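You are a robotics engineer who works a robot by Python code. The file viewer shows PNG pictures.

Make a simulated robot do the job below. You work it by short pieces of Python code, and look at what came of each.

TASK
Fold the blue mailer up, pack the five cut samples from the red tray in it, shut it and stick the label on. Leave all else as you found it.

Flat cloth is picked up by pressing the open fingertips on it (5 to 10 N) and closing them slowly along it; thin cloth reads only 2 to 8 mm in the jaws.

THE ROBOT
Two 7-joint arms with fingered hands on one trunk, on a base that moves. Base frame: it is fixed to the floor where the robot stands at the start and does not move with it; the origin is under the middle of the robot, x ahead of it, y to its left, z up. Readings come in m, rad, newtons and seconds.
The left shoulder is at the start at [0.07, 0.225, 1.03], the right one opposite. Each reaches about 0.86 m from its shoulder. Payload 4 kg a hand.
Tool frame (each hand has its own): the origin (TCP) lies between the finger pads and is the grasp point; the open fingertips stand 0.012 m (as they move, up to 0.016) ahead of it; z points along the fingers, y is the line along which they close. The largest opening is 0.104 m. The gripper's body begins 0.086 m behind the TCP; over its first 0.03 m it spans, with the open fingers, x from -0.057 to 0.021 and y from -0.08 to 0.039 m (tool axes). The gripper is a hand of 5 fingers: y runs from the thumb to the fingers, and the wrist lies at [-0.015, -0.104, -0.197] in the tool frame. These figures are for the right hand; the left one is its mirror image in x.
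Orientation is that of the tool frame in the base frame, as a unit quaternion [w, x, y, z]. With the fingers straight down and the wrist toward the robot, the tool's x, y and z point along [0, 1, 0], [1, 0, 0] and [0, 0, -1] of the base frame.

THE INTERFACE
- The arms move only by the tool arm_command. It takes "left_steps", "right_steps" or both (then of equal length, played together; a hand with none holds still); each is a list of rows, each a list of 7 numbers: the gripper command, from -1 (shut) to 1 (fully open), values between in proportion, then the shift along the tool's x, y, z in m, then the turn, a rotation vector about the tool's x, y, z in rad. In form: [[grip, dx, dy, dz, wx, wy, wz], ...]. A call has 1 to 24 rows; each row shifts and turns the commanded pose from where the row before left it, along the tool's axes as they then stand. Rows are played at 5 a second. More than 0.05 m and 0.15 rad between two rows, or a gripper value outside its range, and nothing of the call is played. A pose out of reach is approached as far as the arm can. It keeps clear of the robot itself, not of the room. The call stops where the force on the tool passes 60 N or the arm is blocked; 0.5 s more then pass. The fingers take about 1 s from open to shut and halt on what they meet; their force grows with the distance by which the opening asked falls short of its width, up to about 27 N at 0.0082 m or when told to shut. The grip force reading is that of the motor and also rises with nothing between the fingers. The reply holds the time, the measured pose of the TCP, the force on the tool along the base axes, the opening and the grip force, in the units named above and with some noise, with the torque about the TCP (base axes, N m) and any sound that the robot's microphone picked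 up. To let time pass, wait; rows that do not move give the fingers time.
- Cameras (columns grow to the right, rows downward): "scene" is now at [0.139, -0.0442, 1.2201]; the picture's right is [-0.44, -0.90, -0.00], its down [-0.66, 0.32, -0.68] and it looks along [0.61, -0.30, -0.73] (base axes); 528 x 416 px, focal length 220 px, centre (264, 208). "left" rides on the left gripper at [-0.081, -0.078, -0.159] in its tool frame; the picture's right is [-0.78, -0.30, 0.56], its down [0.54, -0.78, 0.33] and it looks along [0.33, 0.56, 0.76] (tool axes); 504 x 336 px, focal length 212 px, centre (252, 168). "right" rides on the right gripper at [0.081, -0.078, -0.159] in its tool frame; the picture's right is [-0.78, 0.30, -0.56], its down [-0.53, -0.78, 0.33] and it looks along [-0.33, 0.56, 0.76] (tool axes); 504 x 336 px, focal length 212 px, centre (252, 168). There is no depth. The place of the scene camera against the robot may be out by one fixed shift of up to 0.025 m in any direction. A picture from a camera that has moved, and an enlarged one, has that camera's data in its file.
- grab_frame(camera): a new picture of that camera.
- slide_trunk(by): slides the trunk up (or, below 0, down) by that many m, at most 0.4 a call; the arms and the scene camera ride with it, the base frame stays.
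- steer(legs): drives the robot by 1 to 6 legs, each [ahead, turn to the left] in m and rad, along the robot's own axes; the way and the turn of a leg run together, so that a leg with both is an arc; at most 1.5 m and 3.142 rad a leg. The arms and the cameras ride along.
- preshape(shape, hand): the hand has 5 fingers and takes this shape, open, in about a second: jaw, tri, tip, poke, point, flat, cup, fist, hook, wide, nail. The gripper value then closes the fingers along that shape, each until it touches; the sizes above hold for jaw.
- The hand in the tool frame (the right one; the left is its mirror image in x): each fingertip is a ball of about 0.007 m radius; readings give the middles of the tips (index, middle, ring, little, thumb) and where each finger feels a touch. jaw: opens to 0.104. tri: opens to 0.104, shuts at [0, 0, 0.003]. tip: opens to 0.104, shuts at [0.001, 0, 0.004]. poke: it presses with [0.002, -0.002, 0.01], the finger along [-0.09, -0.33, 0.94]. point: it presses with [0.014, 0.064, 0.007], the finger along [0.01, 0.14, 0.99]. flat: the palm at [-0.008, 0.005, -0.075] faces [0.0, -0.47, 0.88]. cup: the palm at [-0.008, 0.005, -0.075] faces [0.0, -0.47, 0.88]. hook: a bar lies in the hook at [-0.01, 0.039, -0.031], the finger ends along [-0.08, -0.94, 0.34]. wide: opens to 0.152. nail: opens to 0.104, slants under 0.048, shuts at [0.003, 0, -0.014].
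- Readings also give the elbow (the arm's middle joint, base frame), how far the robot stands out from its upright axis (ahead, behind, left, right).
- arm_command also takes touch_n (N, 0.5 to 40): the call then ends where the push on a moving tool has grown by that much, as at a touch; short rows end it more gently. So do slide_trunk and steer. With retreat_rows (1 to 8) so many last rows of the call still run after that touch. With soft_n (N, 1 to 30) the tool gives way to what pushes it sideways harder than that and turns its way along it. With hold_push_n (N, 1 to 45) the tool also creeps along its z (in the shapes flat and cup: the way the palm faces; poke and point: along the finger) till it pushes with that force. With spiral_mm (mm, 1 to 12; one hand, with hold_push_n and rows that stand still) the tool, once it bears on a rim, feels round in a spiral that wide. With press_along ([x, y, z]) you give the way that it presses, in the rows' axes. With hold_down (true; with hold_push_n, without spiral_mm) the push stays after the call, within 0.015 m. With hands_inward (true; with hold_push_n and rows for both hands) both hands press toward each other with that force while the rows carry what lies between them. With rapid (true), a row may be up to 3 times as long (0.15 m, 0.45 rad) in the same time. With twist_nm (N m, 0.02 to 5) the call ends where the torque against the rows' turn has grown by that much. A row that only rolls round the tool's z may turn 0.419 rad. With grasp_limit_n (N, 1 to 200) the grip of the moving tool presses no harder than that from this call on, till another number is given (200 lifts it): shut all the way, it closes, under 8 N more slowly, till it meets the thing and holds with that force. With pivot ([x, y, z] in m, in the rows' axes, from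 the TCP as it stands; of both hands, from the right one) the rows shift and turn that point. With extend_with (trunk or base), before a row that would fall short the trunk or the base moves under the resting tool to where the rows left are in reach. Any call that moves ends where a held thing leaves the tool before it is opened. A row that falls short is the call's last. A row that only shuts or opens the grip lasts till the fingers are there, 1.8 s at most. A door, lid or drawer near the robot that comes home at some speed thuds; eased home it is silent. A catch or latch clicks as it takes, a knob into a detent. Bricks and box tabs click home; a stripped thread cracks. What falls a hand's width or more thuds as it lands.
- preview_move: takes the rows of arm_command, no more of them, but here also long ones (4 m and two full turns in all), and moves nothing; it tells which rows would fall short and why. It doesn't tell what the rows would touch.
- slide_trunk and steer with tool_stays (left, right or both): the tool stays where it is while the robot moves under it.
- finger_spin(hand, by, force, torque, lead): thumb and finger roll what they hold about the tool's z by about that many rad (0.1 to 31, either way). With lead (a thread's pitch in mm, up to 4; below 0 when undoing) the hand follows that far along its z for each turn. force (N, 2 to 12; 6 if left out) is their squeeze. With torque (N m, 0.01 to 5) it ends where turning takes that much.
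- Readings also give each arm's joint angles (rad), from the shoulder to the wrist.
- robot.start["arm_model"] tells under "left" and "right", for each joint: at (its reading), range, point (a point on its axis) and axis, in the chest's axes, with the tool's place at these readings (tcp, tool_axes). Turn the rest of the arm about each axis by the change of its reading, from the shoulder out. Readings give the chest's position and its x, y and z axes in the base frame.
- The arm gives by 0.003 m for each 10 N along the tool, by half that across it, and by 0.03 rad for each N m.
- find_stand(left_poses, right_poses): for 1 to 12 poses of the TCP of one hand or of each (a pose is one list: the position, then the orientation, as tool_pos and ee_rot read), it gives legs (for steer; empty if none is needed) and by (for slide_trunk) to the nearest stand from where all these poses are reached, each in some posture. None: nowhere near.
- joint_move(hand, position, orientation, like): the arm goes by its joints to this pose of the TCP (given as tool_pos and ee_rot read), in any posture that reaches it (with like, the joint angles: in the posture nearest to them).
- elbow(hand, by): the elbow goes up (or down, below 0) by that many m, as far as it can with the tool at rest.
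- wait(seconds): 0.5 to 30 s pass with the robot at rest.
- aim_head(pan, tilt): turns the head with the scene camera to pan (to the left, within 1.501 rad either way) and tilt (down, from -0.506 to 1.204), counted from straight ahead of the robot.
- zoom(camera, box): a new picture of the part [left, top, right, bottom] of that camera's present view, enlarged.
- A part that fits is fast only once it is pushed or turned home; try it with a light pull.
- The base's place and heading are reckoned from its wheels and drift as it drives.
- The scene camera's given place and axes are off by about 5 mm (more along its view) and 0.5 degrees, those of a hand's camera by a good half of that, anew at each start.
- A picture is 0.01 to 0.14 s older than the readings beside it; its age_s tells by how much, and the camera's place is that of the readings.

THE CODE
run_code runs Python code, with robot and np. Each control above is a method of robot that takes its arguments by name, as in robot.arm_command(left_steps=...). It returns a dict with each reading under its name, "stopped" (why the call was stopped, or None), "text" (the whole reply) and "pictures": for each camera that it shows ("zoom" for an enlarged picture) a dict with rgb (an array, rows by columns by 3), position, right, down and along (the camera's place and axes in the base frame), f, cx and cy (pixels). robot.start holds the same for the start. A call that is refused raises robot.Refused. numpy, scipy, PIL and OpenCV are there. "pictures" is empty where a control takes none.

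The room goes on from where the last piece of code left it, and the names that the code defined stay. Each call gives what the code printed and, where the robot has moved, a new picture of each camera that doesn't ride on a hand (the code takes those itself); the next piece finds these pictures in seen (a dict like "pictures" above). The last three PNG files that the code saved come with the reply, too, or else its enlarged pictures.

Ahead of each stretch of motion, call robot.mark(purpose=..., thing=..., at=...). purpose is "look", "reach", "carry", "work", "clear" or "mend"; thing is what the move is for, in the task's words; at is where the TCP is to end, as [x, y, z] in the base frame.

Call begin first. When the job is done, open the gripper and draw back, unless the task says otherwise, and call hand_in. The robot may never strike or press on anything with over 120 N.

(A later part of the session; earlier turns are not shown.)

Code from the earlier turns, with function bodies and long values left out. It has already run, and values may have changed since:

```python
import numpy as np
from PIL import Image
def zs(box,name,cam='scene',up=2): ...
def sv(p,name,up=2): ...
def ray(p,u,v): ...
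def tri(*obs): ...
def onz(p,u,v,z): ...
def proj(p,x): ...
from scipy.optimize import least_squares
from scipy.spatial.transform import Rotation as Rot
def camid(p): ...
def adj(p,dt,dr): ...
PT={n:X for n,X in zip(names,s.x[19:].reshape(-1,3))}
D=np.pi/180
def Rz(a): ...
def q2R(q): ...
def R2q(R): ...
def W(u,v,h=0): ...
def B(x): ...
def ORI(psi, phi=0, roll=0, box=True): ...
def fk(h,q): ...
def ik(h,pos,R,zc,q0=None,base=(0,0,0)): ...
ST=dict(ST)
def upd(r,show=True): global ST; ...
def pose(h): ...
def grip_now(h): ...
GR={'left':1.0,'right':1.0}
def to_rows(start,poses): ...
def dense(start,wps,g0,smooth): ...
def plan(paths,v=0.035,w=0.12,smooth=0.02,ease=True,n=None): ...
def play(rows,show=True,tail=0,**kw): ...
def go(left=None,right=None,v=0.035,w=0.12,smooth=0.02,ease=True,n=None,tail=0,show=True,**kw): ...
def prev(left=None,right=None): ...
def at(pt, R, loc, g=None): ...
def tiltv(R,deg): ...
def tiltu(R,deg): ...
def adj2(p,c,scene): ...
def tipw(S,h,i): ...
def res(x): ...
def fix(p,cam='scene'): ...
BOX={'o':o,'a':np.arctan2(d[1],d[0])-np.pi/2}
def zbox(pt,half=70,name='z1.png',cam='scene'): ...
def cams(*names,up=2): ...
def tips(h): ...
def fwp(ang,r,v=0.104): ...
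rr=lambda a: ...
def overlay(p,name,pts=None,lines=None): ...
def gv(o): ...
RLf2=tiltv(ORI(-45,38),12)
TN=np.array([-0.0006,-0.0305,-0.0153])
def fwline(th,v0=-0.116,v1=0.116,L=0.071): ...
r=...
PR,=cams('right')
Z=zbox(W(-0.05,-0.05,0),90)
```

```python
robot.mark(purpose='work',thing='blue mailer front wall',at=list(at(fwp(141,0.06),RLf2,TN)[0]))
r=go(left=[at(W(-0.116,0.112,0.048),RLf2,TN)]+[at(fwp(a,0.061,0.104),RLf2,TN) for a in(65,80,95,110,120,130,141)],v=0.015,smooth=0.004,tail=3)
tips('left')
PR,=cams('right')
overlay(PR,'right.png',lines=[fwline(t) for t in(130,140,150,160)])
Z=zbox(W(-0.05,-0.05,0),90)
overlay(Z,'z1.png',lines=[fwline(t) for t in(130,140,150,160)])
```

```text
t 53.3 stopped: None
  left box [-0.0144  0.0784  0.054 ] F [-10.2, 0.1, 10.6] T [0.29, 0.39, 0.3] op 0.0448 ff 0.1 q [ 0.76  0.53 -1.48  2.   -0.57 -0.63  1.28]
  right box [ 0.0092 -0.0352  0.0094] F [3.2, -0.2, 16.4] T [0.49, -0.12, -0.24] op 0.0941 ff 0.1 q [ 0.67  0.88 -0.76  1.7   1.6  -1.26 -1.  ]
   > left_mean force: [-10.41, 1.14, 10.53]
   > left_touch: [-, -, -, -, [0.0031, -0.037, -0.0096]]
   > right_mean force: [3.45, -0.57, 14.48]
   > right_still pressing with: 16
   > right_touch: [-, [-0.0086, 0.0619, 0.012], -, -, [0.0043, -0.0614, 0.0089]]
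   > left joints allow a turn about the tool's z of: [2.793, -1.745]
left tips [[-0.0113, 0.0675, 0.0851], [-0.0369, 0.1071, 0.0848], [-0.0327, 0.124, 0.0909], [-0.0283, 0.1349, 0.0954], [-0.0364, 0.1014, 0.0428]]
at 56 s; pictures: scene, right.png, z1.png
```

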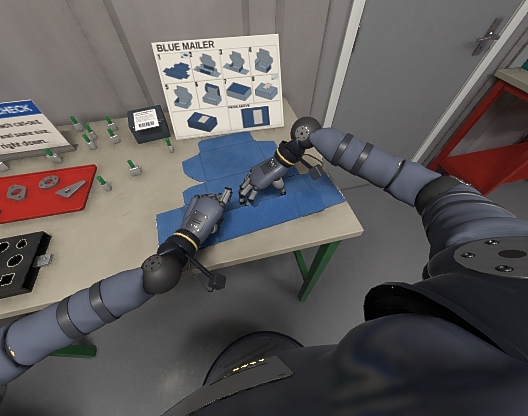

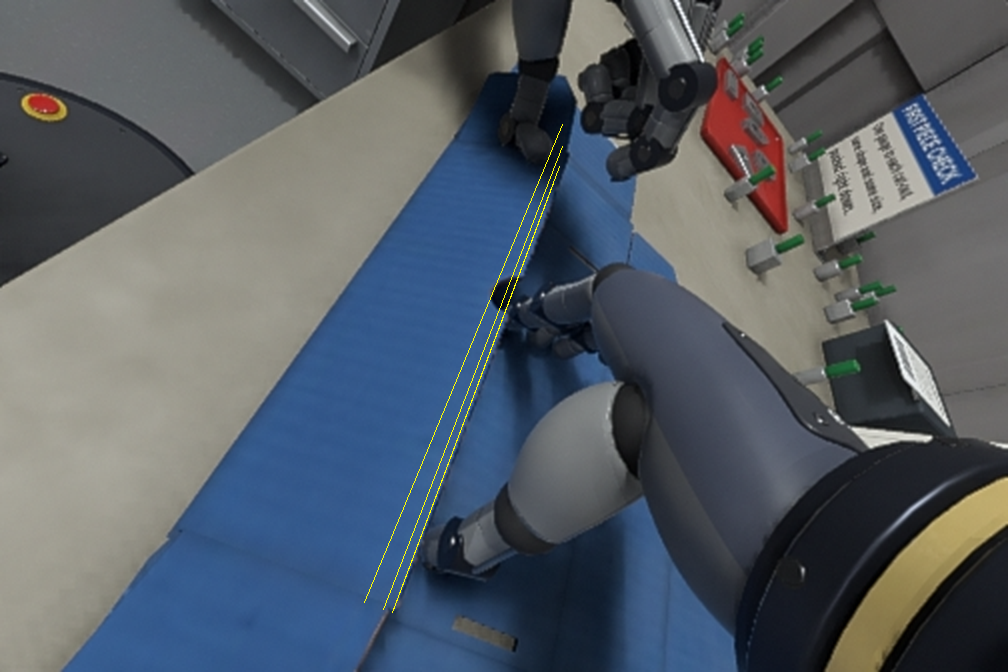

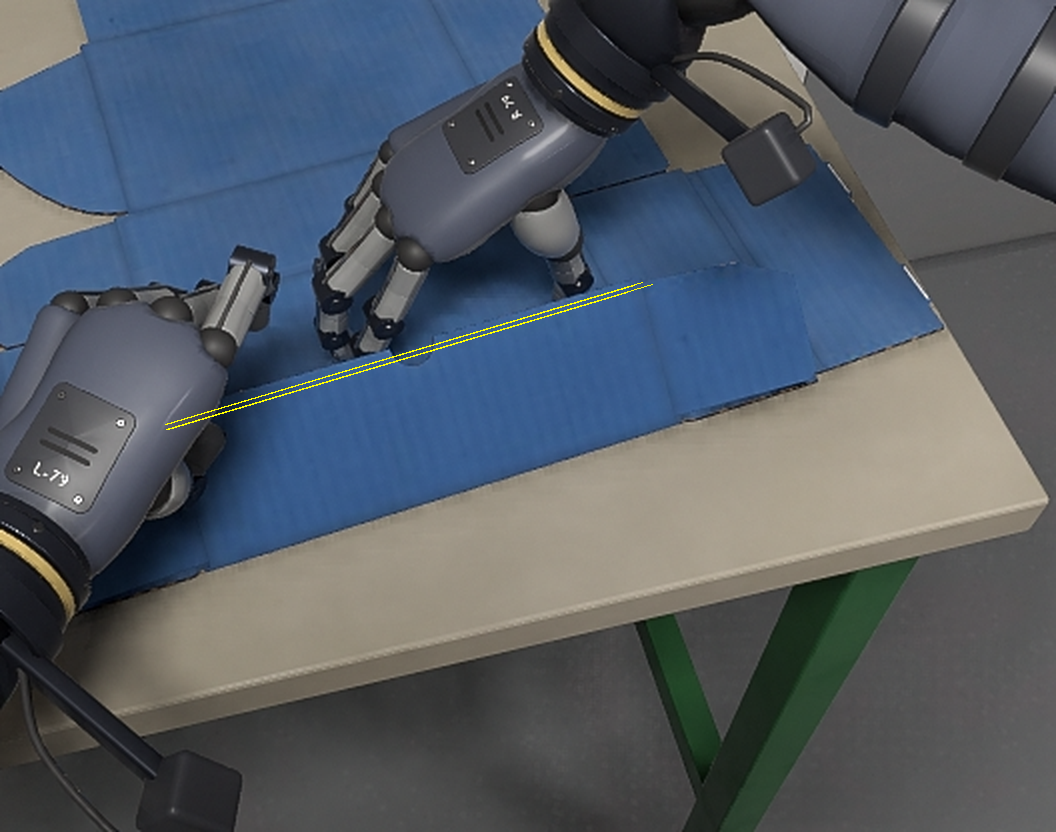

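```python
robot.mark(purpose='reach',thing='blue mailer left front ear',at=list(at(W(-0.118,0.15,0.05),RLf2,TN)[0]))
r=go(left=[at(fwp(a,0.062,0.104),RLf2,TN) for a in(120,100,82)]+[at(W(-0.108,0.112,0.056),RLf2,TN),at(W(-0.12,0.14,0.05),RLf2,TN)],v=0.015,smooth=0.006,tail=1)
tips('left')
PR,=cams('right')
overlay(PR,'right.png',lines=[fwline(t) for t in(70,80,90,100)])
Z=zbox(W(-0.05,-0.05,0),90)
overlay(Z,'z1.png',lines=[fwline(t) for t in(70,80,90,100)],pts=[W(*B0) for B0 in[(0.0404,0.1123),(-0.0408,-0.1116),(-0.0704,-0.2691),(0.0785,0.1162),(0.1517,0.1084),(-0.0778,-0.1924)]])
```

```text
t 58.3 stopped: None
  left box [-0.0922  0.1193  0.0553] F [-0.1, -0.1, 0.8] T [0.0, -0.01, -0.02] op 0.0454 ff 0.1 q [ 0.61  0.71 -1.51  2.24 -0.77 -0.69  1.3 ]
  right box [ 0.0087 -0.0355  0.0094] F [-2.2, -1.4, 17.0] T [0.47, -0.12, -0.12] op 0.0944 ff 0.1 q [ 0.68  0.88 -0.77  1.7   1.6  -1.27 -1.  ]
   > right_still pressing with: 16
   > right_touch: [-, [-0.0086, 0.0623, 0.0102], -, -, [0.0041, -0.0612, 0.0094]]
   > left joints allow a turn about the tool's z of: [2.618, -1.92]
left tips [[-0.0898, 0.1085, 0.0865], [-0.1152, 0.1482, 0.0854], [-0.1111, 0.1652, 0.0915], [-0.1068, 0.176, 0.096], [-0.1147, 0.1422, 0.0427]]
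at 61 s; pictures: scene, right.png, z1.png
```

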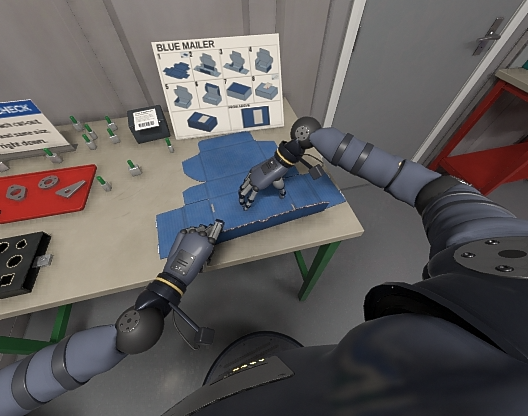

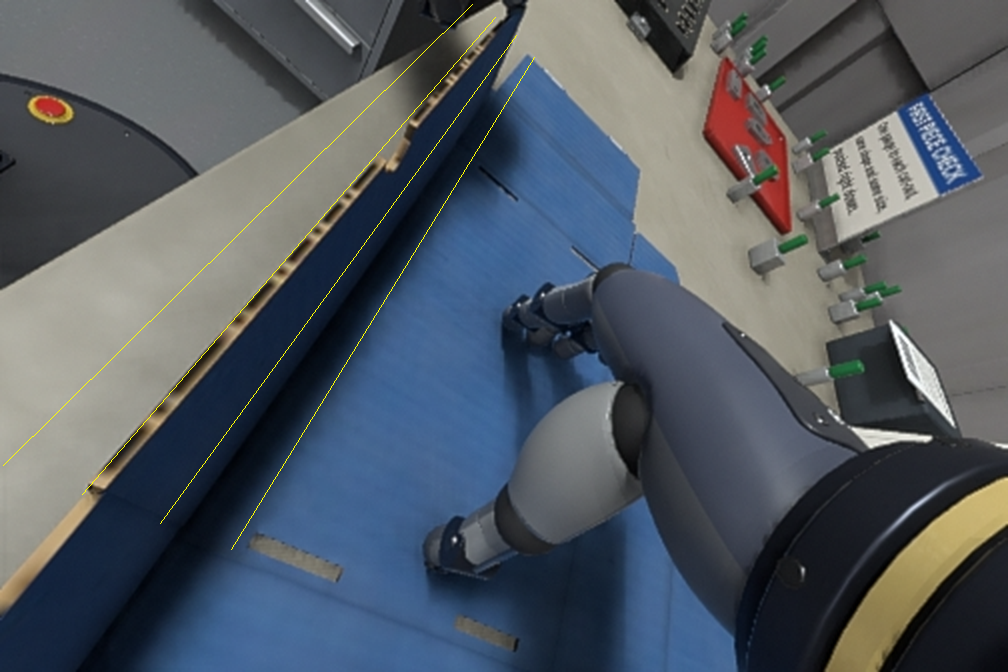

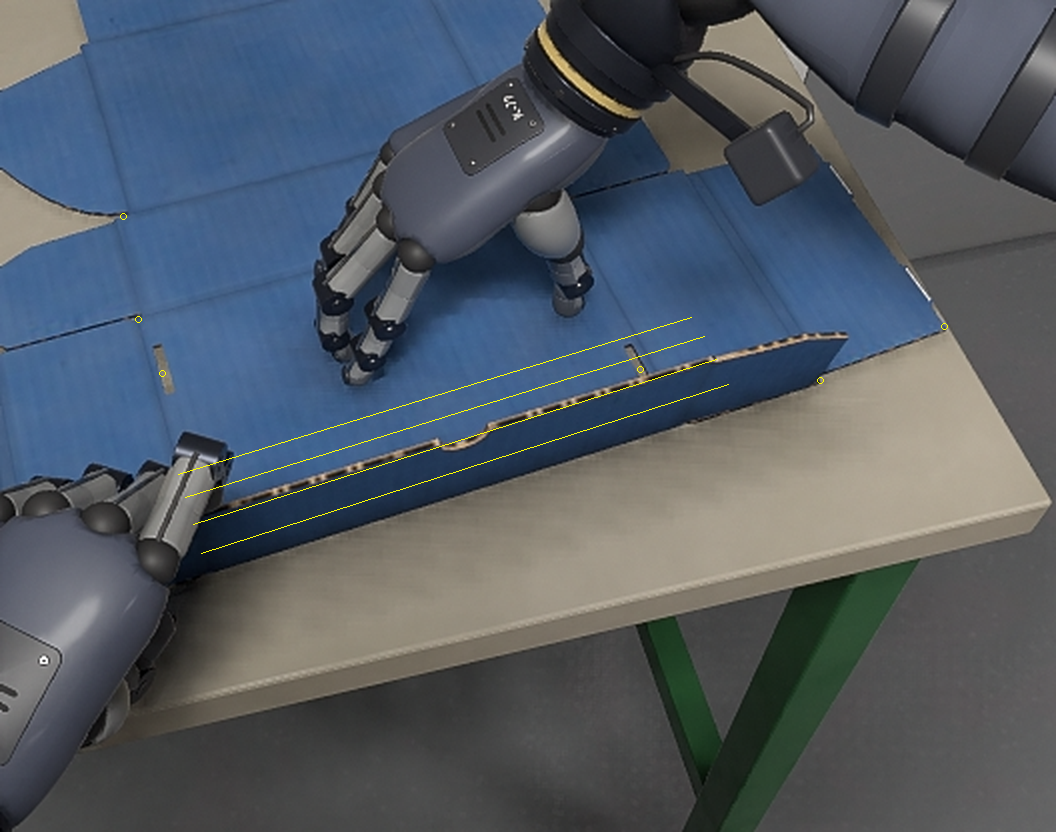

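```python
from matplotlib.path import Path as MP
```

```text
Traceback (most recent call last):
  File "code25", line 2, in <module>
    from matplotlib.path import Path as MP
ModuleNotFoundError: No module named 'matplotlib'
at 61 s; pictures: none, as the robot has not moved
```

```python
import cv2
A_,B_=0.0783,0.116
ANG=dict(front=80,back=0,lid=0,tuck=0,dL=0,dR=0,eFL=0,eFR=0,eBL=0,eBR=0,oL=0,sL=0,iL=0,oR=0,sR=0,iR=0)
SP=0.006
def panels(a=None,**kw):
    a=dict(ANG if a is None else a);a.update(kw);P={}
    # frame: origin, e (away from hinge), t (along hinge), n (inner normal)
    def fold(o,e,n,ang):
        c,s=np.cos(ang*D),np.sin(ang*D);return o,c*e+s*n,c*n-s*e
    U,V,H=np.eye(3)
    P['base']=(np.zeros(3),U,V,H,[(-A_,-B_),(A_,-B_),(A_,B_),(-A_,B_)])
    ear=[(0,0.002),(0.068,0.002),(0.0715,0.005),(0.0715,0.0535),(0.046,0.0665),(0,0.070)]
    for nm,sg,Hh,k in(('front',-1,0.071,'F'),('back',1,0.0736,'B')):
        o,e,n=fold(sg*A_*U,sg*U,H,a[nm]);P[nm]=(o,e,V,n,[(0,-B_),(Hh,-B_),(Hh,B_),(0,B_)])
        for sd,s2 in(('L',1),('R',-1)):
            o2,e2,n2=fold(o+s2*B_*V,s2*V,n,a['e'+k+sd]);P['e'+k+sd]=(o2,e2,e,n2,ear)
    o,e,n=fold(o+0.0736*e,e,n,a['lid']);P['lid']=(o,e,V,n,[(0,-.108),(.147,-.108),(.147,.108),(0,.108)])
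    for sd,s2 in(('L',1),('R',-1)):
        o2,e2,n2=fold(o+s2*.108*V,s2*V,n,a['d'+sd]);P['d'+sd]=(o2,e2,e,n2,[(0,0.001),(0.014,0.004),(0.028,0.012),(0.042,0.027),(0.054,0.045),(0.0625,0.063),(0.0625,0.118),(0,0.143)])
    o2,e2,n2=fold(o+0.147*e,e,n,a['tuck']);P['tuck']=(o2,e2,V,n2,[(0,-.105),(.05,-.103),(.063,-.095),(.067,-.082),(.067,.082),(.063,.095),(.05,.103),(0,.105)])
    for sd,s2 in(('L',1),('R',-1)):
        o,e,n=fold(s2*B_*V,s2*V,H,a['o'+sd]);P['o'+sd]=(o,e,U,n,[(0,-.0778),(.076,-.0778),(.076,.0778),(0,.0778)])
        o,e,n=fold(o+.076*e,e,n,a['s'+sd]);P['s'+sd]=(o,e,U,n,[(0,-.073),(SP,-.073),(SP,.073),(0,.073)])
        o,e,n=fold(o+SP*e,e,n,a['i'+sd]);P['i'+sd]=(o,e,U,n,[(0,-.073),(.0772-SP,-.0707),(.0772-SP,.0707),(0,.073)])
    return P
def pp_(P,n,a,b,c=0):
    o,e,t,nn,_=P[n];return W(*(o+a*e+b*t+c*nn))
def outl(P=None,only=None):
    P=P or panels();return [[pp_(P,n,*q) for q in P[n][4]+P[n][4][:1]] for n in P if only is None or n in only]
MCP=np.array([[0.010,0.028,-0.080],[-0.009,0.034,-0.086],[-0.027,0.030,-0.088],[-0.044,0.022,-0.088],[0.002,-0.025,-0.095]])
LEN=[(0.045,0.025,0.018),(0.05,0.031,0.019),(0.047,0.029,0.018),(0.038,0.022,0.017),(0.046,0.036,0.022)]
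def handsph(h,ft):
    ft=np.array(ft,float).copy();mx=np.array([-1,1,1]) if h=='left' else np.ones(3);ft*=mx;S=[]
    for i in range(5):
        L=LEN[i];d=ft[i]-MCP[i];dist=np.hypot(d[1],d[2]);sg=1 if i==4 else -1
        ks=(0.45,1.0) if i==4 else (1,0.7)
        bs=np.linspace(0,2.0,200);an=np.c_[0*bs,ks[0]*bs,(ks[0]+ks[1])*bs]*sg
        ey=(np.sin(an)*L).sum(1);ez=(np.cos(an)*L).sum(1);j=np.argmin(abs(np.hypot(ey,ez)-dist))
        a0=np.arctan2(d[1],d[2])-np.arctan2(ey[j],ez[j]);J=[MCP[i]]
        for k in range(3):J.append(J[-1]+[d[0]*L[k]/sum(L),L[k]*np.sin(a0+an[j,k]),L[k]*np.cos(a0+an[j,k])])
        J[-1]=ft[i];rad=(0.017,0.011,0.009,0.007) if i==4 else (0.0095,0.0085,0.0078,0.007)
        for k in range(3):
            for f in np.linspace(0,1,5)[(1 if k else 0):]:S.append((*(J[k]+f*(J[k+1]-J[k])),rad[k]+f*(rad[k+1]-rad[k]),i+(0.1*k if f<1 or k<2 else 0.3)))
    for x in(0.005,-0.017,-0.04):
        for f in np.linspace(0,1,4):S.append((x,0.018-0.05*f,-0.092-0.032*f,0.018,5))
    for f in np.linspace(0,1,4):S.append((-0.015,-0.05-0.054*f,-0.133-0.064*f,0.034+0.008*f,6))
    S.append((0.085,-0.084,-0.168,0.024,7));S.append((0.05,-0.09,-0.175,0.012,7))
    S=np.array(S);S[:,:3]*=mx;return S
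NM={0:'idx',1:'mid',2:'ring',3:'lit',4:'thumb',5:'palm',6:'wrist',7:'cam'}
def clear(h,ps,ft=None,P=None,thr=0.006,skip=()):
    S=handsph(h,ST[h+'_fingertips'] if ft is None else ft);P=P or panels()
    X=np.array([B(ps[0]+ps[1]@s[:3]) for s in S]);out={}
    for n,(o,e,t,nn,poly) in P.items():
        if n in skip:continue
        c=(np.array(poly)*1000).astype(np.float32)
        for x,s in zip(X,S):
            d=x-o;z=abs(d@nn+0.0015)-0.0015
            if z-s[3]>thr:continue
            q=max(0,-cv2.pointPolygonTest(c,(float(d@e*1000),float(d@t*1000)),True)/1000)
            g=np.hypot(q,max(z,0))-s[3];key=(n,NM[int(s[4])]+('T' if abs(s[4]%1-0.3)<.01 else ''))
            if g<thr and g<out.get(key,9):out[key]=g
    for x,s in zip(X,S):
        g=x[2]+0.003-s[3];key=('table',NM[int(s[4])])
        if g<thr and g<out.get(key,9):out[key]=g
    return ' '.join(f'{a}/{b}:{g*1000:.0f}' for (a,b),g in out.items())
def hh(pl,pr,fl=None,fr=None):
    a=handsph('left',ST['left_fingertips'] if fl is None else fl);b=handsph('right',ST['right_fingertips'] if fr is None else fr)
    Xa=pl[0]+a[:,:3]@pl[1].T;Xb=pr[0]+b[:,:3]@pr[1].T
    d=np.linalg.norm(Xa[:,None]-Xb[None],axis=2)-a[:,3][:,None]-b[:,3][None];i,j=np.unravel_index(d.argmin(),d.shape)
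    return f'hands {d.min()*1000:.0f} {NM[int(a[i,4])]}/{NM[int(b[j,4])]}'
def drawhand(p,name,h):
    from PIL import ImageDraw
    im=Image.open(name);d=ImageDraw.Draw(im);ps=pose(h)
    for s in handsph(h,ST[h+'_fingertips']):
        X=ps[0]+ps[1]@s[:3];c=proj(p,X)*2;r_=2*p['f']*s[3]/((X-p['position'])@p['along'])
        if r_>0:d.ellipse([c[0]-r_,c[1]-r_,c[0]+r_,c[1]+r_],outline=(0,255,0))
    im.save(name)
Z1=zbox(W(0.16,0.12,0),45,'z1.png');overlay(Z1,'z1.png',lines=outl())
Z2=zbox(W(0.05,-0.0,0),125,'z2.png');overlay(Z2,'z2.png',lines=outl());drawhand(Z2,'z2.png','left');drawhand(Z2,'z2.png','right')
PR,=cams('right');overlay(PR,'right.png');drawhand(PR,'right.png','left')
```

```text
at 67 s; pictures: z1.png, z2.png, right.png
```

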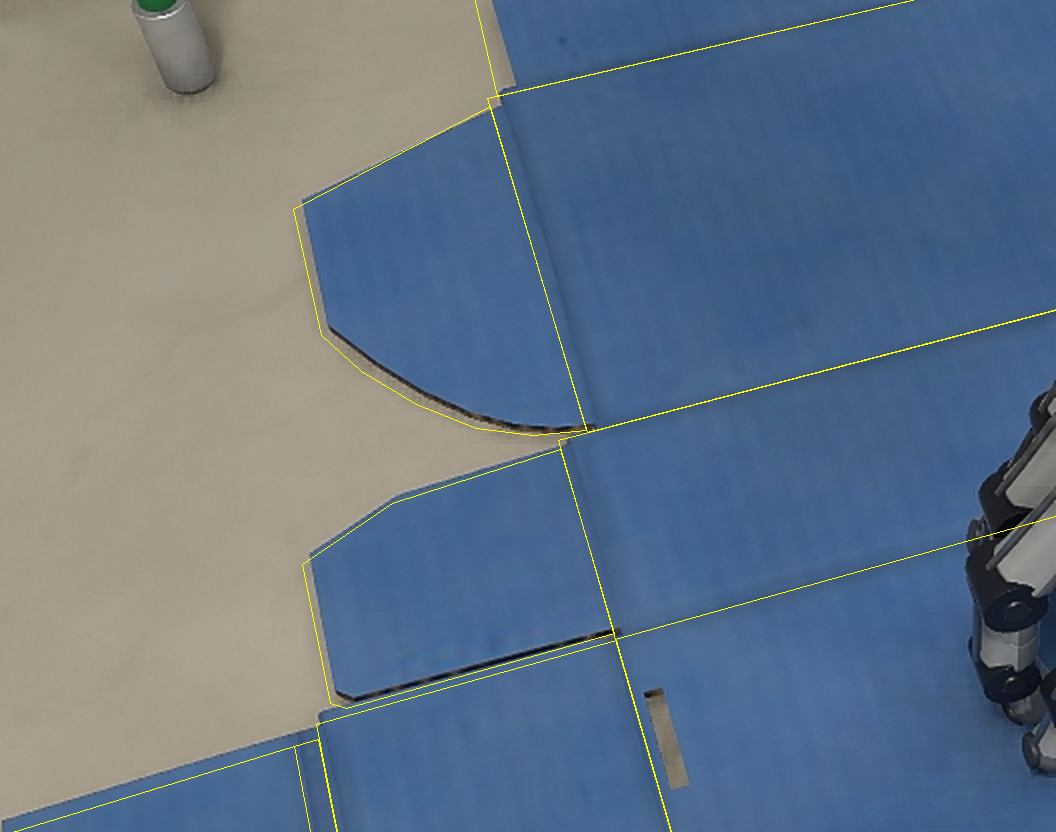

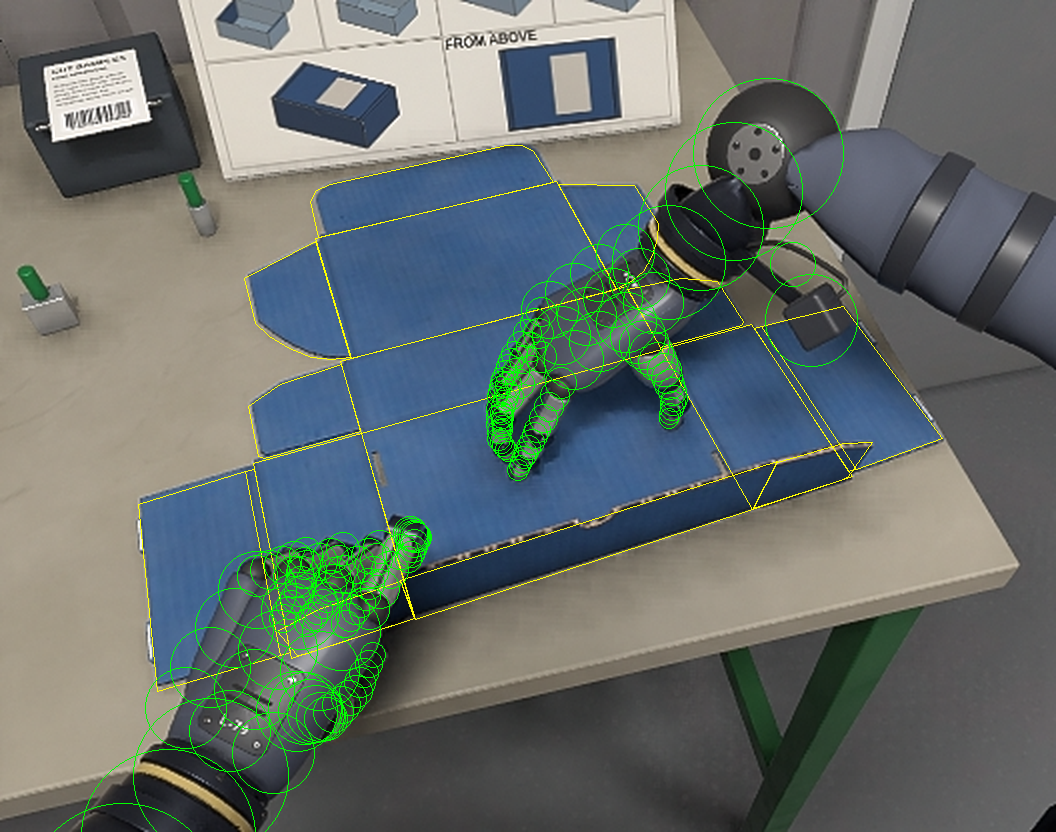

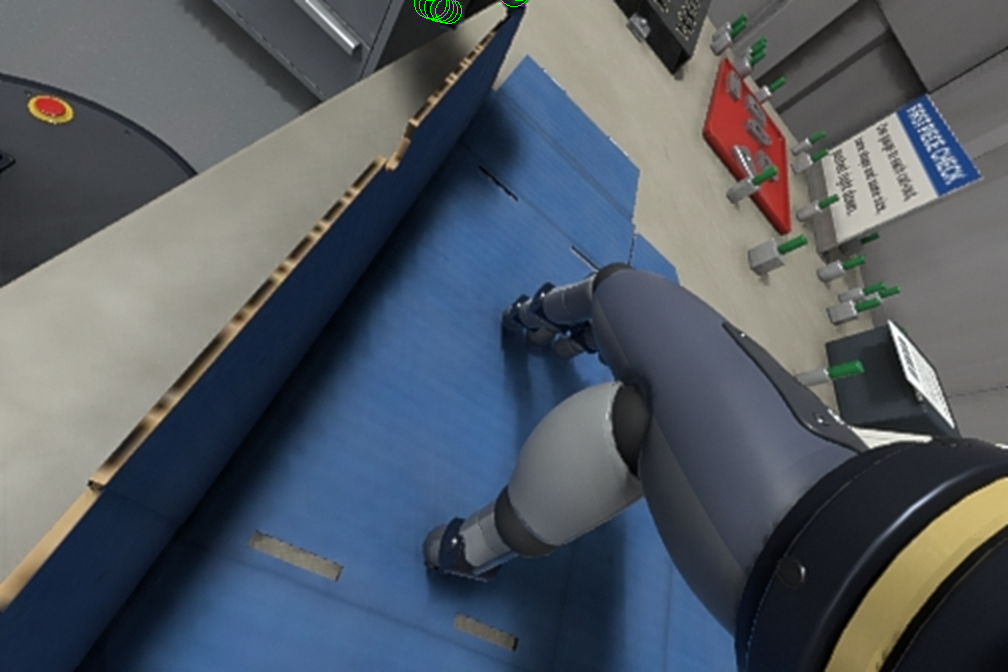

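```python
def fitbox(ob,setit=True):
    def f(x):
        r=[]
        for p,u,v,b in ob:
            X=np.r_[x[:2],BOX['o'][2]]+Rz(x[2])@np.r_[b,0][:3]
            r+=list((proj(p,X)-[u/2,v/2])*np.linalg.norm(X-p['position'])/p['f']*1000)
        return r
    s=least_squares(f,np.r_[BOX['o'][:2],BOX['a']])
    print('shift mm',((s.x[:2]-BOX['o'][:2])*1000).round(1),'turn',round((s.x[2]-BOX['a'])/D,2),'res',np.round(s.fun,1))
    if setit:BOX['o']=np.r_[s.x[:2],BOX['o'][2]];BOX['a']=s.x[2]
    print(BOX['o'],BOX['a']/D)
fitbox([(Z1,2,820,(0.071,0.2692)),(Z1,319,712,(0.0778,0.1921)),(Z1,309,553,(0.1311,0.1872)),(Z1,302,200,(0.2696,0.1708)),(Z1,329,326,(0.215,0.1707)),(Z1,498,92,(0.2992,0.108)),(Z2,941,438,(-0.0704,-0.2691))])
for uv in[(360,353),(420,391),(480,415),(540,426)]:print('flap edge',B(onz(Z1,uv[0]/2,uv[1]/2,BOX['o'][2])).round(4))
for uv in[(360,722),(302,733),(300,722)]:print(B(onz(Z1,uv[0]/2,uv[1]/2,BOX['o'][2])).round(4))
print('peg',onz(Z1,189/2,72/2,0.8604),'peg2',onz(Z2,55/2,322/2,0.8604))
print(robot.preview_move(left_steps=[[GR['left'],0,0,0,0,0,0]],right_steps=[[1,0,0,0,0,0,0]])['text'])
for h in('left','right'):print([tipw(ST,h,i).round(4).tolist() for i in range(5)])
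```

```text
shift mm [ 2.  -0.7] turn -0.51 res [-0.   0.  -0.1  0.   0.1  0.3 -0.3 -0.  -0.4 -0.4 -0.5 -0.9  1.3  0.2]
[ 0.47827746 -0.17219151  0.86335028] -4.0775147368364335
flap edge [0.2007 0.1638 0.    ]
flap edge [0.1803 0.1504 0.    ]
flap edge [0.1656 0.1364 0.    ]
flap edge [0.1559 0.1217 0.    ]
[0.0712 0.1828 0.    ]
[0.0727 0.1969 0.    ]
[0.0763 0.1969 0.    ]
peg [ 0.83489647 -0.00127528  0.8604    ] peg2 [0.77063537 0.12859237 0.8604    ]
every row is in reach
left fingertips at the last pose, as now bent (base frame): [[0.394, -0.058, 0.949], [0.37, -0.016, 0.948], [0.376, 0.001, 0.954], [0.381, 0.012, 0.959], [0.371, -0.022, 0.905]]
right fingertips at the last pose, as now bent (base frame): [[0.479, -0.151, 0.86], [0.496, -0.151, 0.86], [0.513, -0.152, 0.864], [0.527, -0.155, 0.883], [0.477, -0.265, 0.863]]
[[0.3934, -0.0576, 0.9498], [0.3705, -0.0164, 0.9487], [0.3757, 0.0003, 0.9549], [0.3807, 0.0109, 0.9594], [0.3707, -0.0224, 0.9061]]
[[0.4808, -0.1489, 0.8707], [0.4981, -0.1487, 0.8706], [0.5152, -0.1512, 0.8742], [0.5289, -0.1542, 0.894], [0.4793, -0.2635, 0.8702]]
at 69 s; pictures: scene
```

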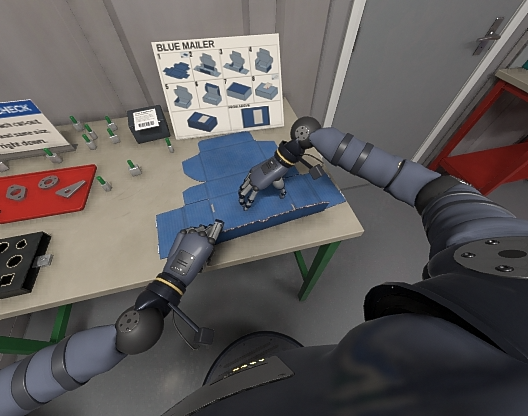

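```python
import re,ast
def _pv(h,rows):
    t=robot.preview_move(**{h+'_steps':rows})['text']
    m=re.search(h+r' fingertips at the last pose[^:]*: (\[\[.*?\]\])',t)
    return np.array(ast.literal_eval(m.group(1)))
CMD={}
def sync(h):
    g=GR[h];a=_pv(h,[[g,0,0,0,0,0,0]]);b=_pv(h,[[g,1,0,0,0,0,0]]);c=_pv(h,[[g,0,1,0,0,0,0]])
    x=(b-a).mean(0);y=(c-a).mean(0);U,_,Vt=np.linalg.svd(np.c_[x,y,np.cross(x,y)]);R=U@Vt
    p=a.mean(0)-R@np.array(ST[h+'_fingertips']).mean(0);CMD[h]=(p,R)
    m=meas(h);return (p-m[0]).round(4),(Rot.from_matrix(m[1].T@R).as_rotvec()).round(3),np.linalg.norm(x).round(3)
def meas(h):return np.array(ST[h+'_tool_pos']),q2R(ST[h+'_ee_rot'])
for h in('left','right'):print(h,sync(h))
def pose(h):
    if h not in CMD:sync(h)
    return CMD[h]
def play(rows,show=True,tail=0,**kw):
    rows={h:R+[[R[-1][0],0,0,0,0,0,0]]*tail for h,R in rows.items()}
    N=len(next(iter(rows.values())));k=int(np.ceil(N/24));sz=int(np.ceil(N/k))
    for i in range(0,N,sz):
        r=robot.arm_command(**{h+'_steps':R[i:i+sz] for h,R in rows.items()},**kw)
        for h,R in rows.items():
            GR[h]=R[min(i+sz,N)-1][0]
            if r['stopped'] or any(k_ in kw for k_ in('hold_push_n','soft_n','pivot','extend_with')) or 'short' in r['text']:CMD.pop(h,None)
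            elif h in CMD:
                p,Rm=CMD[h]
                for row in R[i:i+sz]:p=p+Rm@np.array(row[1:4]);Rm=Rm@Rot.from_rotvec(row[4:]).as_matrix()
                CMD[h]=(p,Rm)
        upd(r,show and (i+sz>=N or bool(r['stopped'])))
        if r['stopped']:break
    return r
def lag(rows,h,k):
    # hand h starts k rows later
    rows=dict(rows);rows[h]=[[GR[h],0,0,0,0,0,0]]*k+rows[h];N=max(len(x) for x in rows.values())
    return {a:x+[[x[-1][0],0,0,0,0,0,0]]*(N-len(x)) for a,x in rows.items()}
print('table pts in box',B(PT['tab']).round(4),B(PT['te2']).round(4),B(PT['tableEdge']).round(4))
OLD=dict(BOX);dr=Rz(BOX['a'])@np.array([-0.055,-0.012,0]);BOX['o']=BOX['o']+dr
Rw=tiltv(ORI(-80,8),4)
ps=at(W(0.228,0.186,0.007),Rw,TN);print(ik('left',ps[0],ps[1],1.21)[1:],clear('left',ps))
ps=at(W(0.228,0.165,0.012),Rw,TN);print(ik('left',ps[0],ps[1],1.21)[1:],clear('left',ps))
BOX=dict(OLD)
prev(left=[at(W(-0.11,0.17,0.11),RLf2,TN),at(W(0.173,0.18,0.03),Rw,TN),at(W(0.173,0.153,0.012),Rw,TN)])
```

```text
left (array([ 0.0001,  0.0005, -0.0009]), array([ 0.004, -0.003,  0.   ]), np.float64(1.0))
right (array([-0.0019, -0.0017, -0.009 ]), array([ 0.021,  0.009, -0.007]), np.float64(1.0))
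table pts in box [-0.1749 -0.2607  0.    ] [-0.127   0.1869 -0.003 ] [-0.1105  0.2972 -0.003 ]
(np.float64(0.024233662747923705), np.float64(0.41496362961181976), array([0.37480885, 0.21255018, 1.08297847])) table/thumb:3
(np.float64(0.031463539754146085), np.float64(0.3713712158934852), array([0.37627096, 0.19792735, 1.08893529])) dL/thumb:5 dL/thumbT:5
every row is in reach
left fingertips at the last pose, as now bent (base frame): [[0.667, -0.092, 0.883], [0.671, -0.052, 0.911], [0.686, -0.047, 0.921], [0.697, -0.044, 0.926], [0.661, -0.032, 0.875]]
at 73 s; pictures: scene
```

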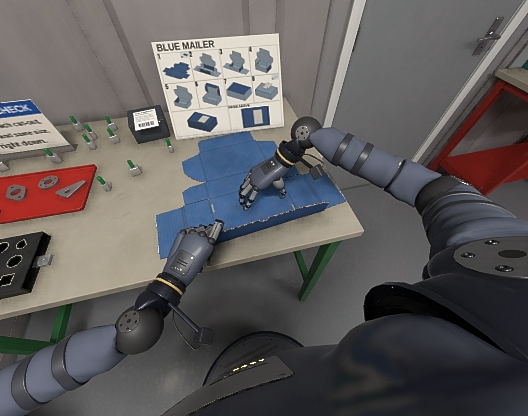

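```python
Lp=[at(W(-0.128,0.16,0.11),RLf2,TN),at(W(0.02,0.19,0.115),tiltv(ORI(-65,20),8),TN),at(W(0.173,0.18,0.035),Rw,TN)]
robot.mark(purpose='carry',thing='blue mailer',at=list(meas('right')[0]+dr))
rows=plan({'left':Lp},v=0.03);rows.update(plan({'right':[(pose('right')[0]+dr,pose('right')[1])]},v=0.007))
r=play(lag(rows,'right',4),tail=1)
BOX['o']=BOX['o']+dr
Z1=zbox(W(0.05,-0.0,0),125,'z1.png');overlay(Z1,'z1.png',lines=outl())
PL,PR=cams('left','right');overlay(PL,'left.png',lines=outl(only=('dL','lid','eBL','back')));overlay(PR,'right.png',lines=outl(only=('base','oL','iL')))
```

```text
t 78.1 stopped: None
  left box [0.1792 0.1482 0.0251] F [-0.5, 0.5, -0.5] T [0.02, 0.01, 0.03] op 0.0454 ff 0.1 q [ 1.61 -0.03 -2.53  0.67  0.25  0.79  1.49]
  right box [-0.0456 -0.0461  0.0088] F [4.4, 1.2, 14.7] T [0.45, -0.12, -0.11] op 0.092 ff 0.1 q [ 0.55  1.02 -0.73  1.91  1.61 -1.18 -0.95]
   > right_touch: [-, [-0.0074, 0.0618, 0.011], -, -, [0.0056, -0.0628, 0.0076]]
   > left joints allow a turn about the tool's z of: [0.175, -0.698]
   > right joints allow a turn about the tool's z of: [2.269, -2.793]
at 82 s; pictures: scene, z1.png, left.png, right.png
```

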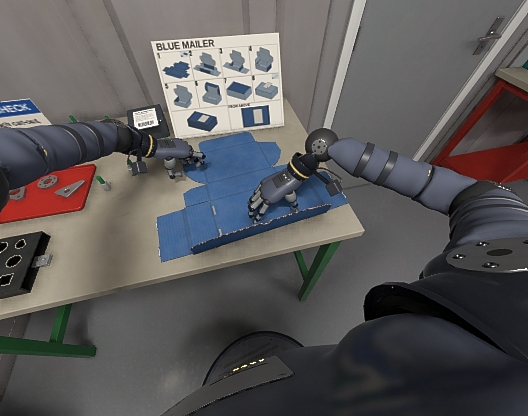

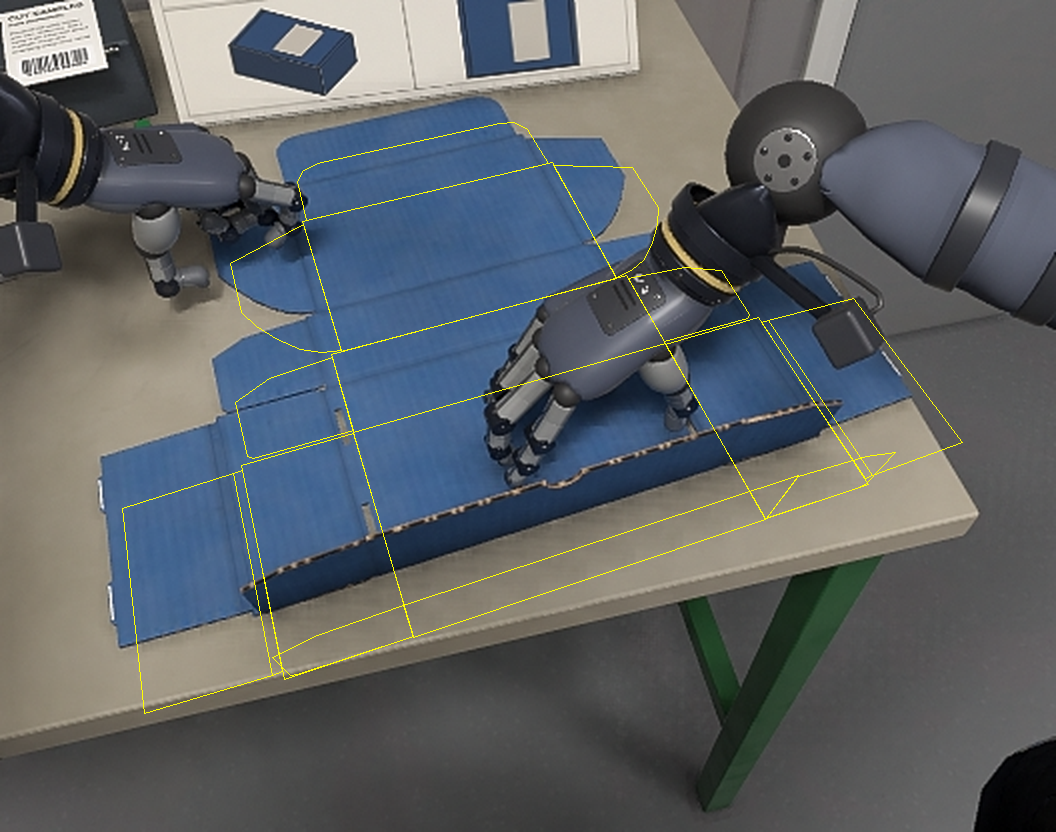

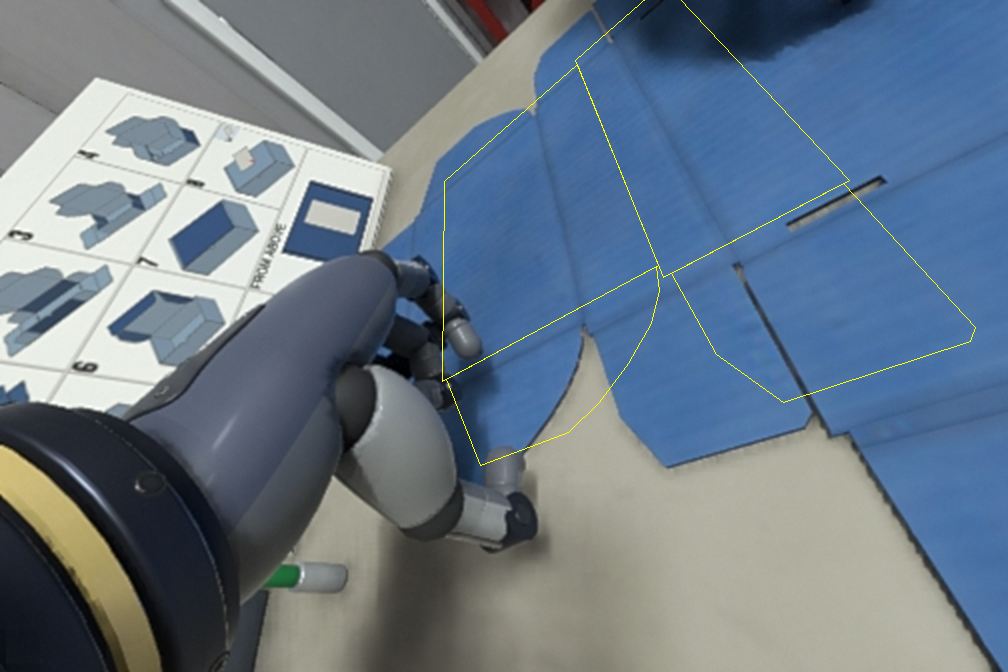

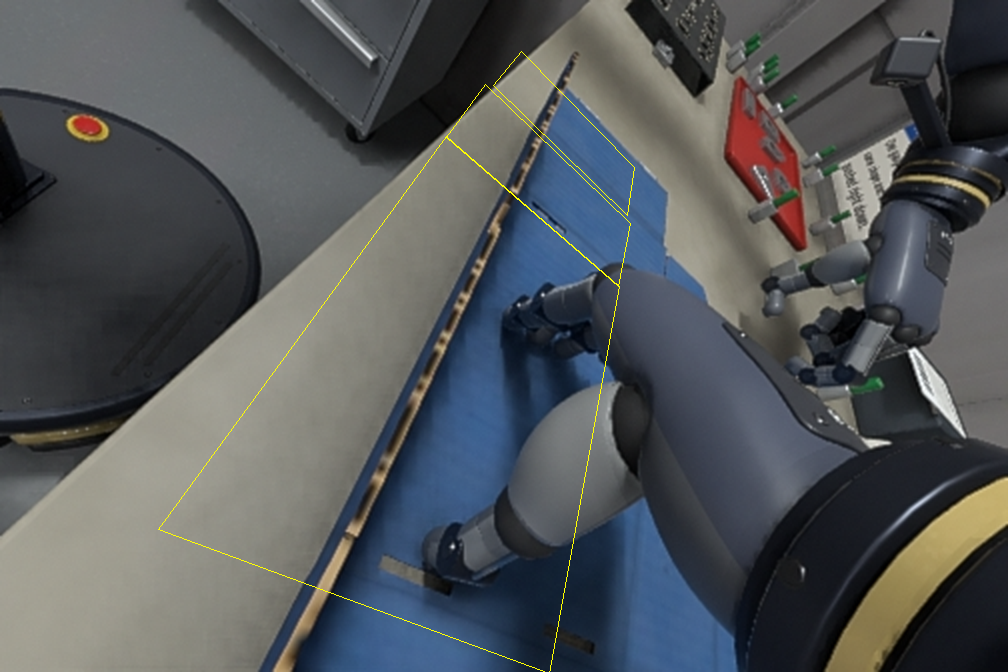

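```python
BOX['o']=BOX['o']-dr
fitbox([(Z1,101,457,(0.071,0.2692)),(Z1,119,646,(-0.0704,0.2692)),(Z1,212,360,(0.1311,0.1872)),(Z1,602,139,(0.27,-0.1705)),(Z1,624,172,(0.2153,-0.1705)),(Z1,913,396,(-0.0704,-0.2691)),(Z1,812,263,(0.0709,-0.2691)),(Z1,326,387,(0.0785,0.1162))])
LA=zbox(W(0.18,0.15,0),80,'z1.png','left');overlay(LA,'z1.png',lines=outl(only=('dL','lid','eBL','back')))
NT=np.array([-0.0006,-0.0241,-0.0064])
print(B(meas('left')[0]+meas('left')[1]@NT),ST['left_elbow'],ST['left_fingertips'])
Rw=tiltv(ORI(-66,6),2)
def flapP(g,d,s):return W(0.1519+d,0.108+s*np.cos(g*D),s*np.sin(g*D)-0.002)
Lp=[at(W(0.197,0.172,0.003),Rw,NT),at(W(0.203,0.16,-0.003),Rw,NT),at(flapP(45,.053,.054),tiltv(ORI(-72,15),8),NT),at(flapP(90,.056,.048),tiltv(ORI(-78,22),14),NT),at(flapP(125,.058,.046),tiltv(ORI(-80,22),18),NT)]
prev(left=Lp)
for p_ in Lp:print(ik('left',p_[0],p_[1],1.21,ST['left_joint angles'])[:3])
```

```text
shift mm [-9.6 -1.4] turn 0.03 res [ 0.  -0.   0.1  0.3  0.5 -0.6 -0.6 -1.   1.1  3.6 -0.6 -0.3  0.1 -1.4
 -0.6 -0.2]
[ 0.46871074 -0.17358419  0.86335028] -4.046862443526736
[0.18353934 0.17442316 0.02781971] [0.4006, 0.2049, 1.2059] [[-0.0012, 0.0295, -0.0148], [0.0092, -0.0037, -0.0466], [0.025, -0.007, -0.0557], [0.0363, -0.008, -0.0609], [-0.0012, -0.0311, -0.015]]
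every row is in reach
left fingertips at the last pose, as now bent (base frame): [[0.68, -0.154, 0.927], [0.679, -0.109, 0.945], [0.692, -0.101, 0.956], [0.701, -0.097, 0.964], [0.681, -0.098, 0.903]]
(array([ 1.25483217,  0.07407047, -1.43483667,  0.63358331, -1.25669192,
        0.81392579,  2.18391634]), np.float64(0.009188676245010016), np.float64(0.4755004675577439))
(array([ 1.25001752, -0.00654095, -1.41059325,  0.50231042, -1.23959367,
        0.82924934,  2.11581118]), np.float64(0.025038886010455227), np.float64(0.3948890503187541))
(array([ 1.2514665 ,  0.12332513, -1.40025011,  0.73854366, -1.09097145,
        0.73265595,  1.94723442]), np.float64(0.005765305890450827), np.float64(0.5247551273784727))
(array([ 1.21964147,  0.06410409, -1.3412808 ,  0.68039522, -0.93103927,
        0.73536464,  1.63063444]), np.float64(0.00943866263147557), np.float64(0.4655340921324207))
(array([ 1.20508295, -0.01188766, -1.34261226,  0.60450491, -0.90576083,
        0.71224947,  1.5086487 ]), np.float64(0.01746088901310661), np.float64(0.38954233847935016))
at 85 s; pictures: scene, z1.png
```

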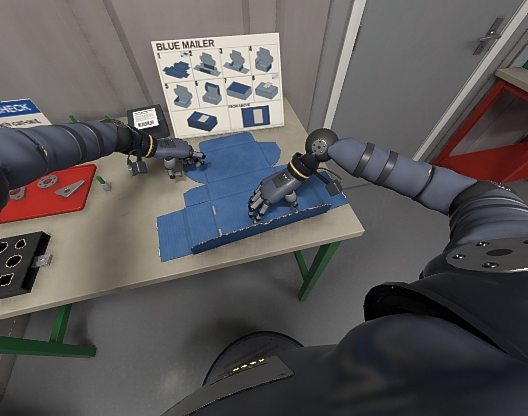

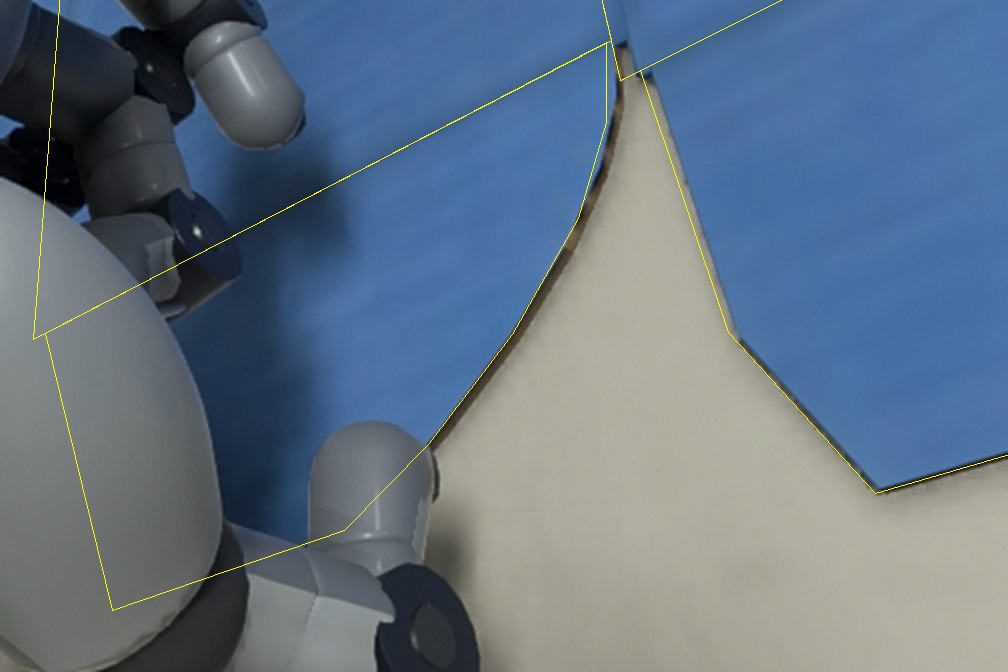

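```python
def pt(h,loc):m=meas(h);return B(m[0]+m[1]@np.array(loc)).round(4)
robot.mark(purpose='reach',thing='blue mailer lid side flap',at=list(at(W(0.2,0.16,-0.003),Rw,NT)[0]))
r=go(left=[at(W(0.195,0.173,0.003),Rw,NT)],right=[(pose('right')[0]+[0,0,-0.006],pose('right')[1])],v=0.012)
r=go(left=[at(W(0.195,0.173,-0.009),Rw,NT)],v=0.0015,ease=False,touch_n=2)
print(pt('left',NT),sync('left'))
LA=zbox(W(0.19,0.15,0),60,'z1.png','left')
```

```text
t 87.9 stopped: None
  left box [ 0.2067  0.1504 -0.0004] F [0.2, -0.8, 0.4] T [0.0, -0.01, -0.04] op 0.0454 ff 0.0 q [ 1.52 -0.03 -2.4   0.63 -0.02  0.62  1.8 ]
  right box [-0.0361 -0.0433  0.0085] F [0.9, -0.9, 29.3] T [0.63, -0.19, -0.33] op 0.0939 ff 0.0 q [ 0.54  1.02 -0.73  1.9   1.61 -1.17 -0.95]
   > right_touch: [-, [-0.0074, 0.0603, 0.0112], -, -, [0.0039, -0.0622, 0.0077]]
   > left joints allow a turn about the tool's z of: [0.175, -0.349]
   > right joints allow a turn about the tool's z of: [2.269, -2.793]
t 90.1 stopped: stopped in row 7 (left hand): the force on the tool changed by as much as was asked; the commanded pose now lies on the row's line, as far along as the tool got
  left box [ 0.208   0.1489 -0.0065] F [0.4, -1.0, 1.9] T [0.1, 0.03, 0.02] op 0.0453 ff 0.0 q [ 1.48 -0.01 -2.29  0.6  -0.18  0.64  1.86]
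  right box [-0.0344 -0.0444  0.0098] F [-0.1, 0.7, 2.4] T [0.04, 0.0, 0.01] op 0.099 ff 0.1 q [ 0.54  1.02 -0.73  1.91  1.61 -1.17 -0.95]
   > left_touch: [-, -, -, -, [0.0011, -0.033, -0.0075]]
   > right_touch: [-, [-0.0058, 0.0609, 0.013], -, -, [-0.0002, -0.0586, 0.0094]]
   > left joints allow a turn about the tool's z of: [0.175, -0.349]
   > stopped in row 7 (left hand): the force on the tool changed by as much as was asked; the commanded pose now lies on the row's line, as far along as the tool got
[ 0.1973  0.1712 -0.0029] (array([-0.0018,  0.0018, -0.0006]), array([-0.005, -0.003, -0.001]), np.float64(1.0))
at 90 s; pictures: scene, z1.png
```

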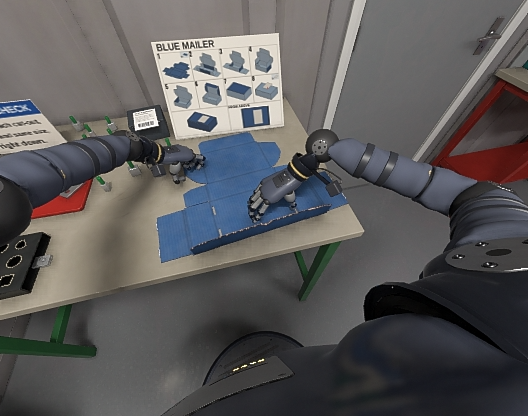

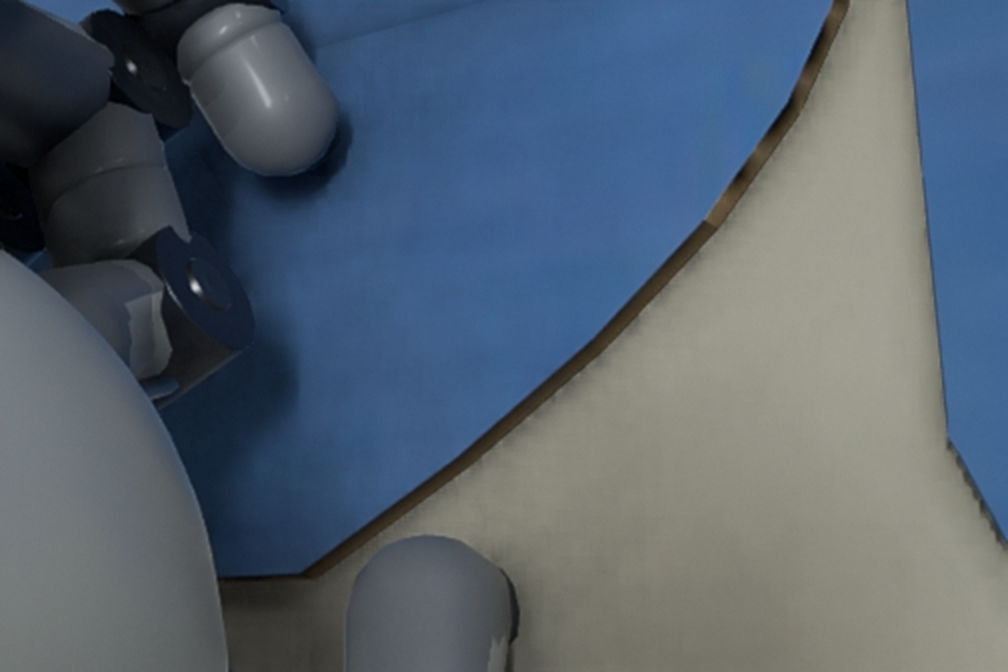

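```python
print(sync('right'))
robot.mark(purpose='work',thing='blue mailer lid side flap',at=list(at(W(0.2,0.16,-0.003),Rw,NT)[0]))
hd=Rz(BOX['a'])@np.array([np.cos(-66*D),np.sin(-66*D),0])
rows=plan({'right':[(pose('right')[0]+[0,0,-0.013],pose('right')[1])]},v=0.006)
rows.update(plan({'left':[(pose('left')[0]+hd*0.0145+[0,0,-0.0005],pose('left')[1])]},v=0.0025))
r=play(lag(rows,'left',2),tail=3)
print(pt('left',NT))
LA=zbox(W(0.19,0.15,0),60,'z1.png','left')
RA=zbox(W(0.19,0.15,0),40,'z2.png','right')
```

```text
(array([-0.0006,  0.0002, -0.0014]), array([ 0.007,  0.004, -0.002]), np.float64(1.0))
t 93.2 stopped: None
  left box [ 0.2129  0.1385 -0.0074] F [-2.0, 2.3, 0.9] T [0.05, 0.01, 0.06] op 0.0453 ff 0.1 q [ 1.41 -0.05 -2.14  0.49 -0.38  0.7   1.92]
  right box [-0.0356 -0.0446  0.0083] F [-2.4, -5.6, 26.1] T [0.21, -0.09, 0.1] op 0.0981 ff 0.2 q [ 0.53  1.02 -0.72  1.9   1.61 -1.16 -0.97]
   > left_mean force: [-1.14, 3.47, 1.31]
   > left_touch: [-, -, -, -, [0.0016, -0.0272, -0.0067]]
   > right_mean force: [-3.32, -6.02, 26.52]
   > right_touch: [-, [-0.0066, 0.0619, 0.0104], -, -, [-0.0004, -0.0601, 0.0068]]
   > left joints allow a turn about the tool's z of: [0.0, -0.524]
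   > right joints allow a turn about the tool's z of: [2.269, -2.793]
[ 0.2022  0.1607 -0.0038]
at 93 s; pictures: scene, z1.png, z2.png
```

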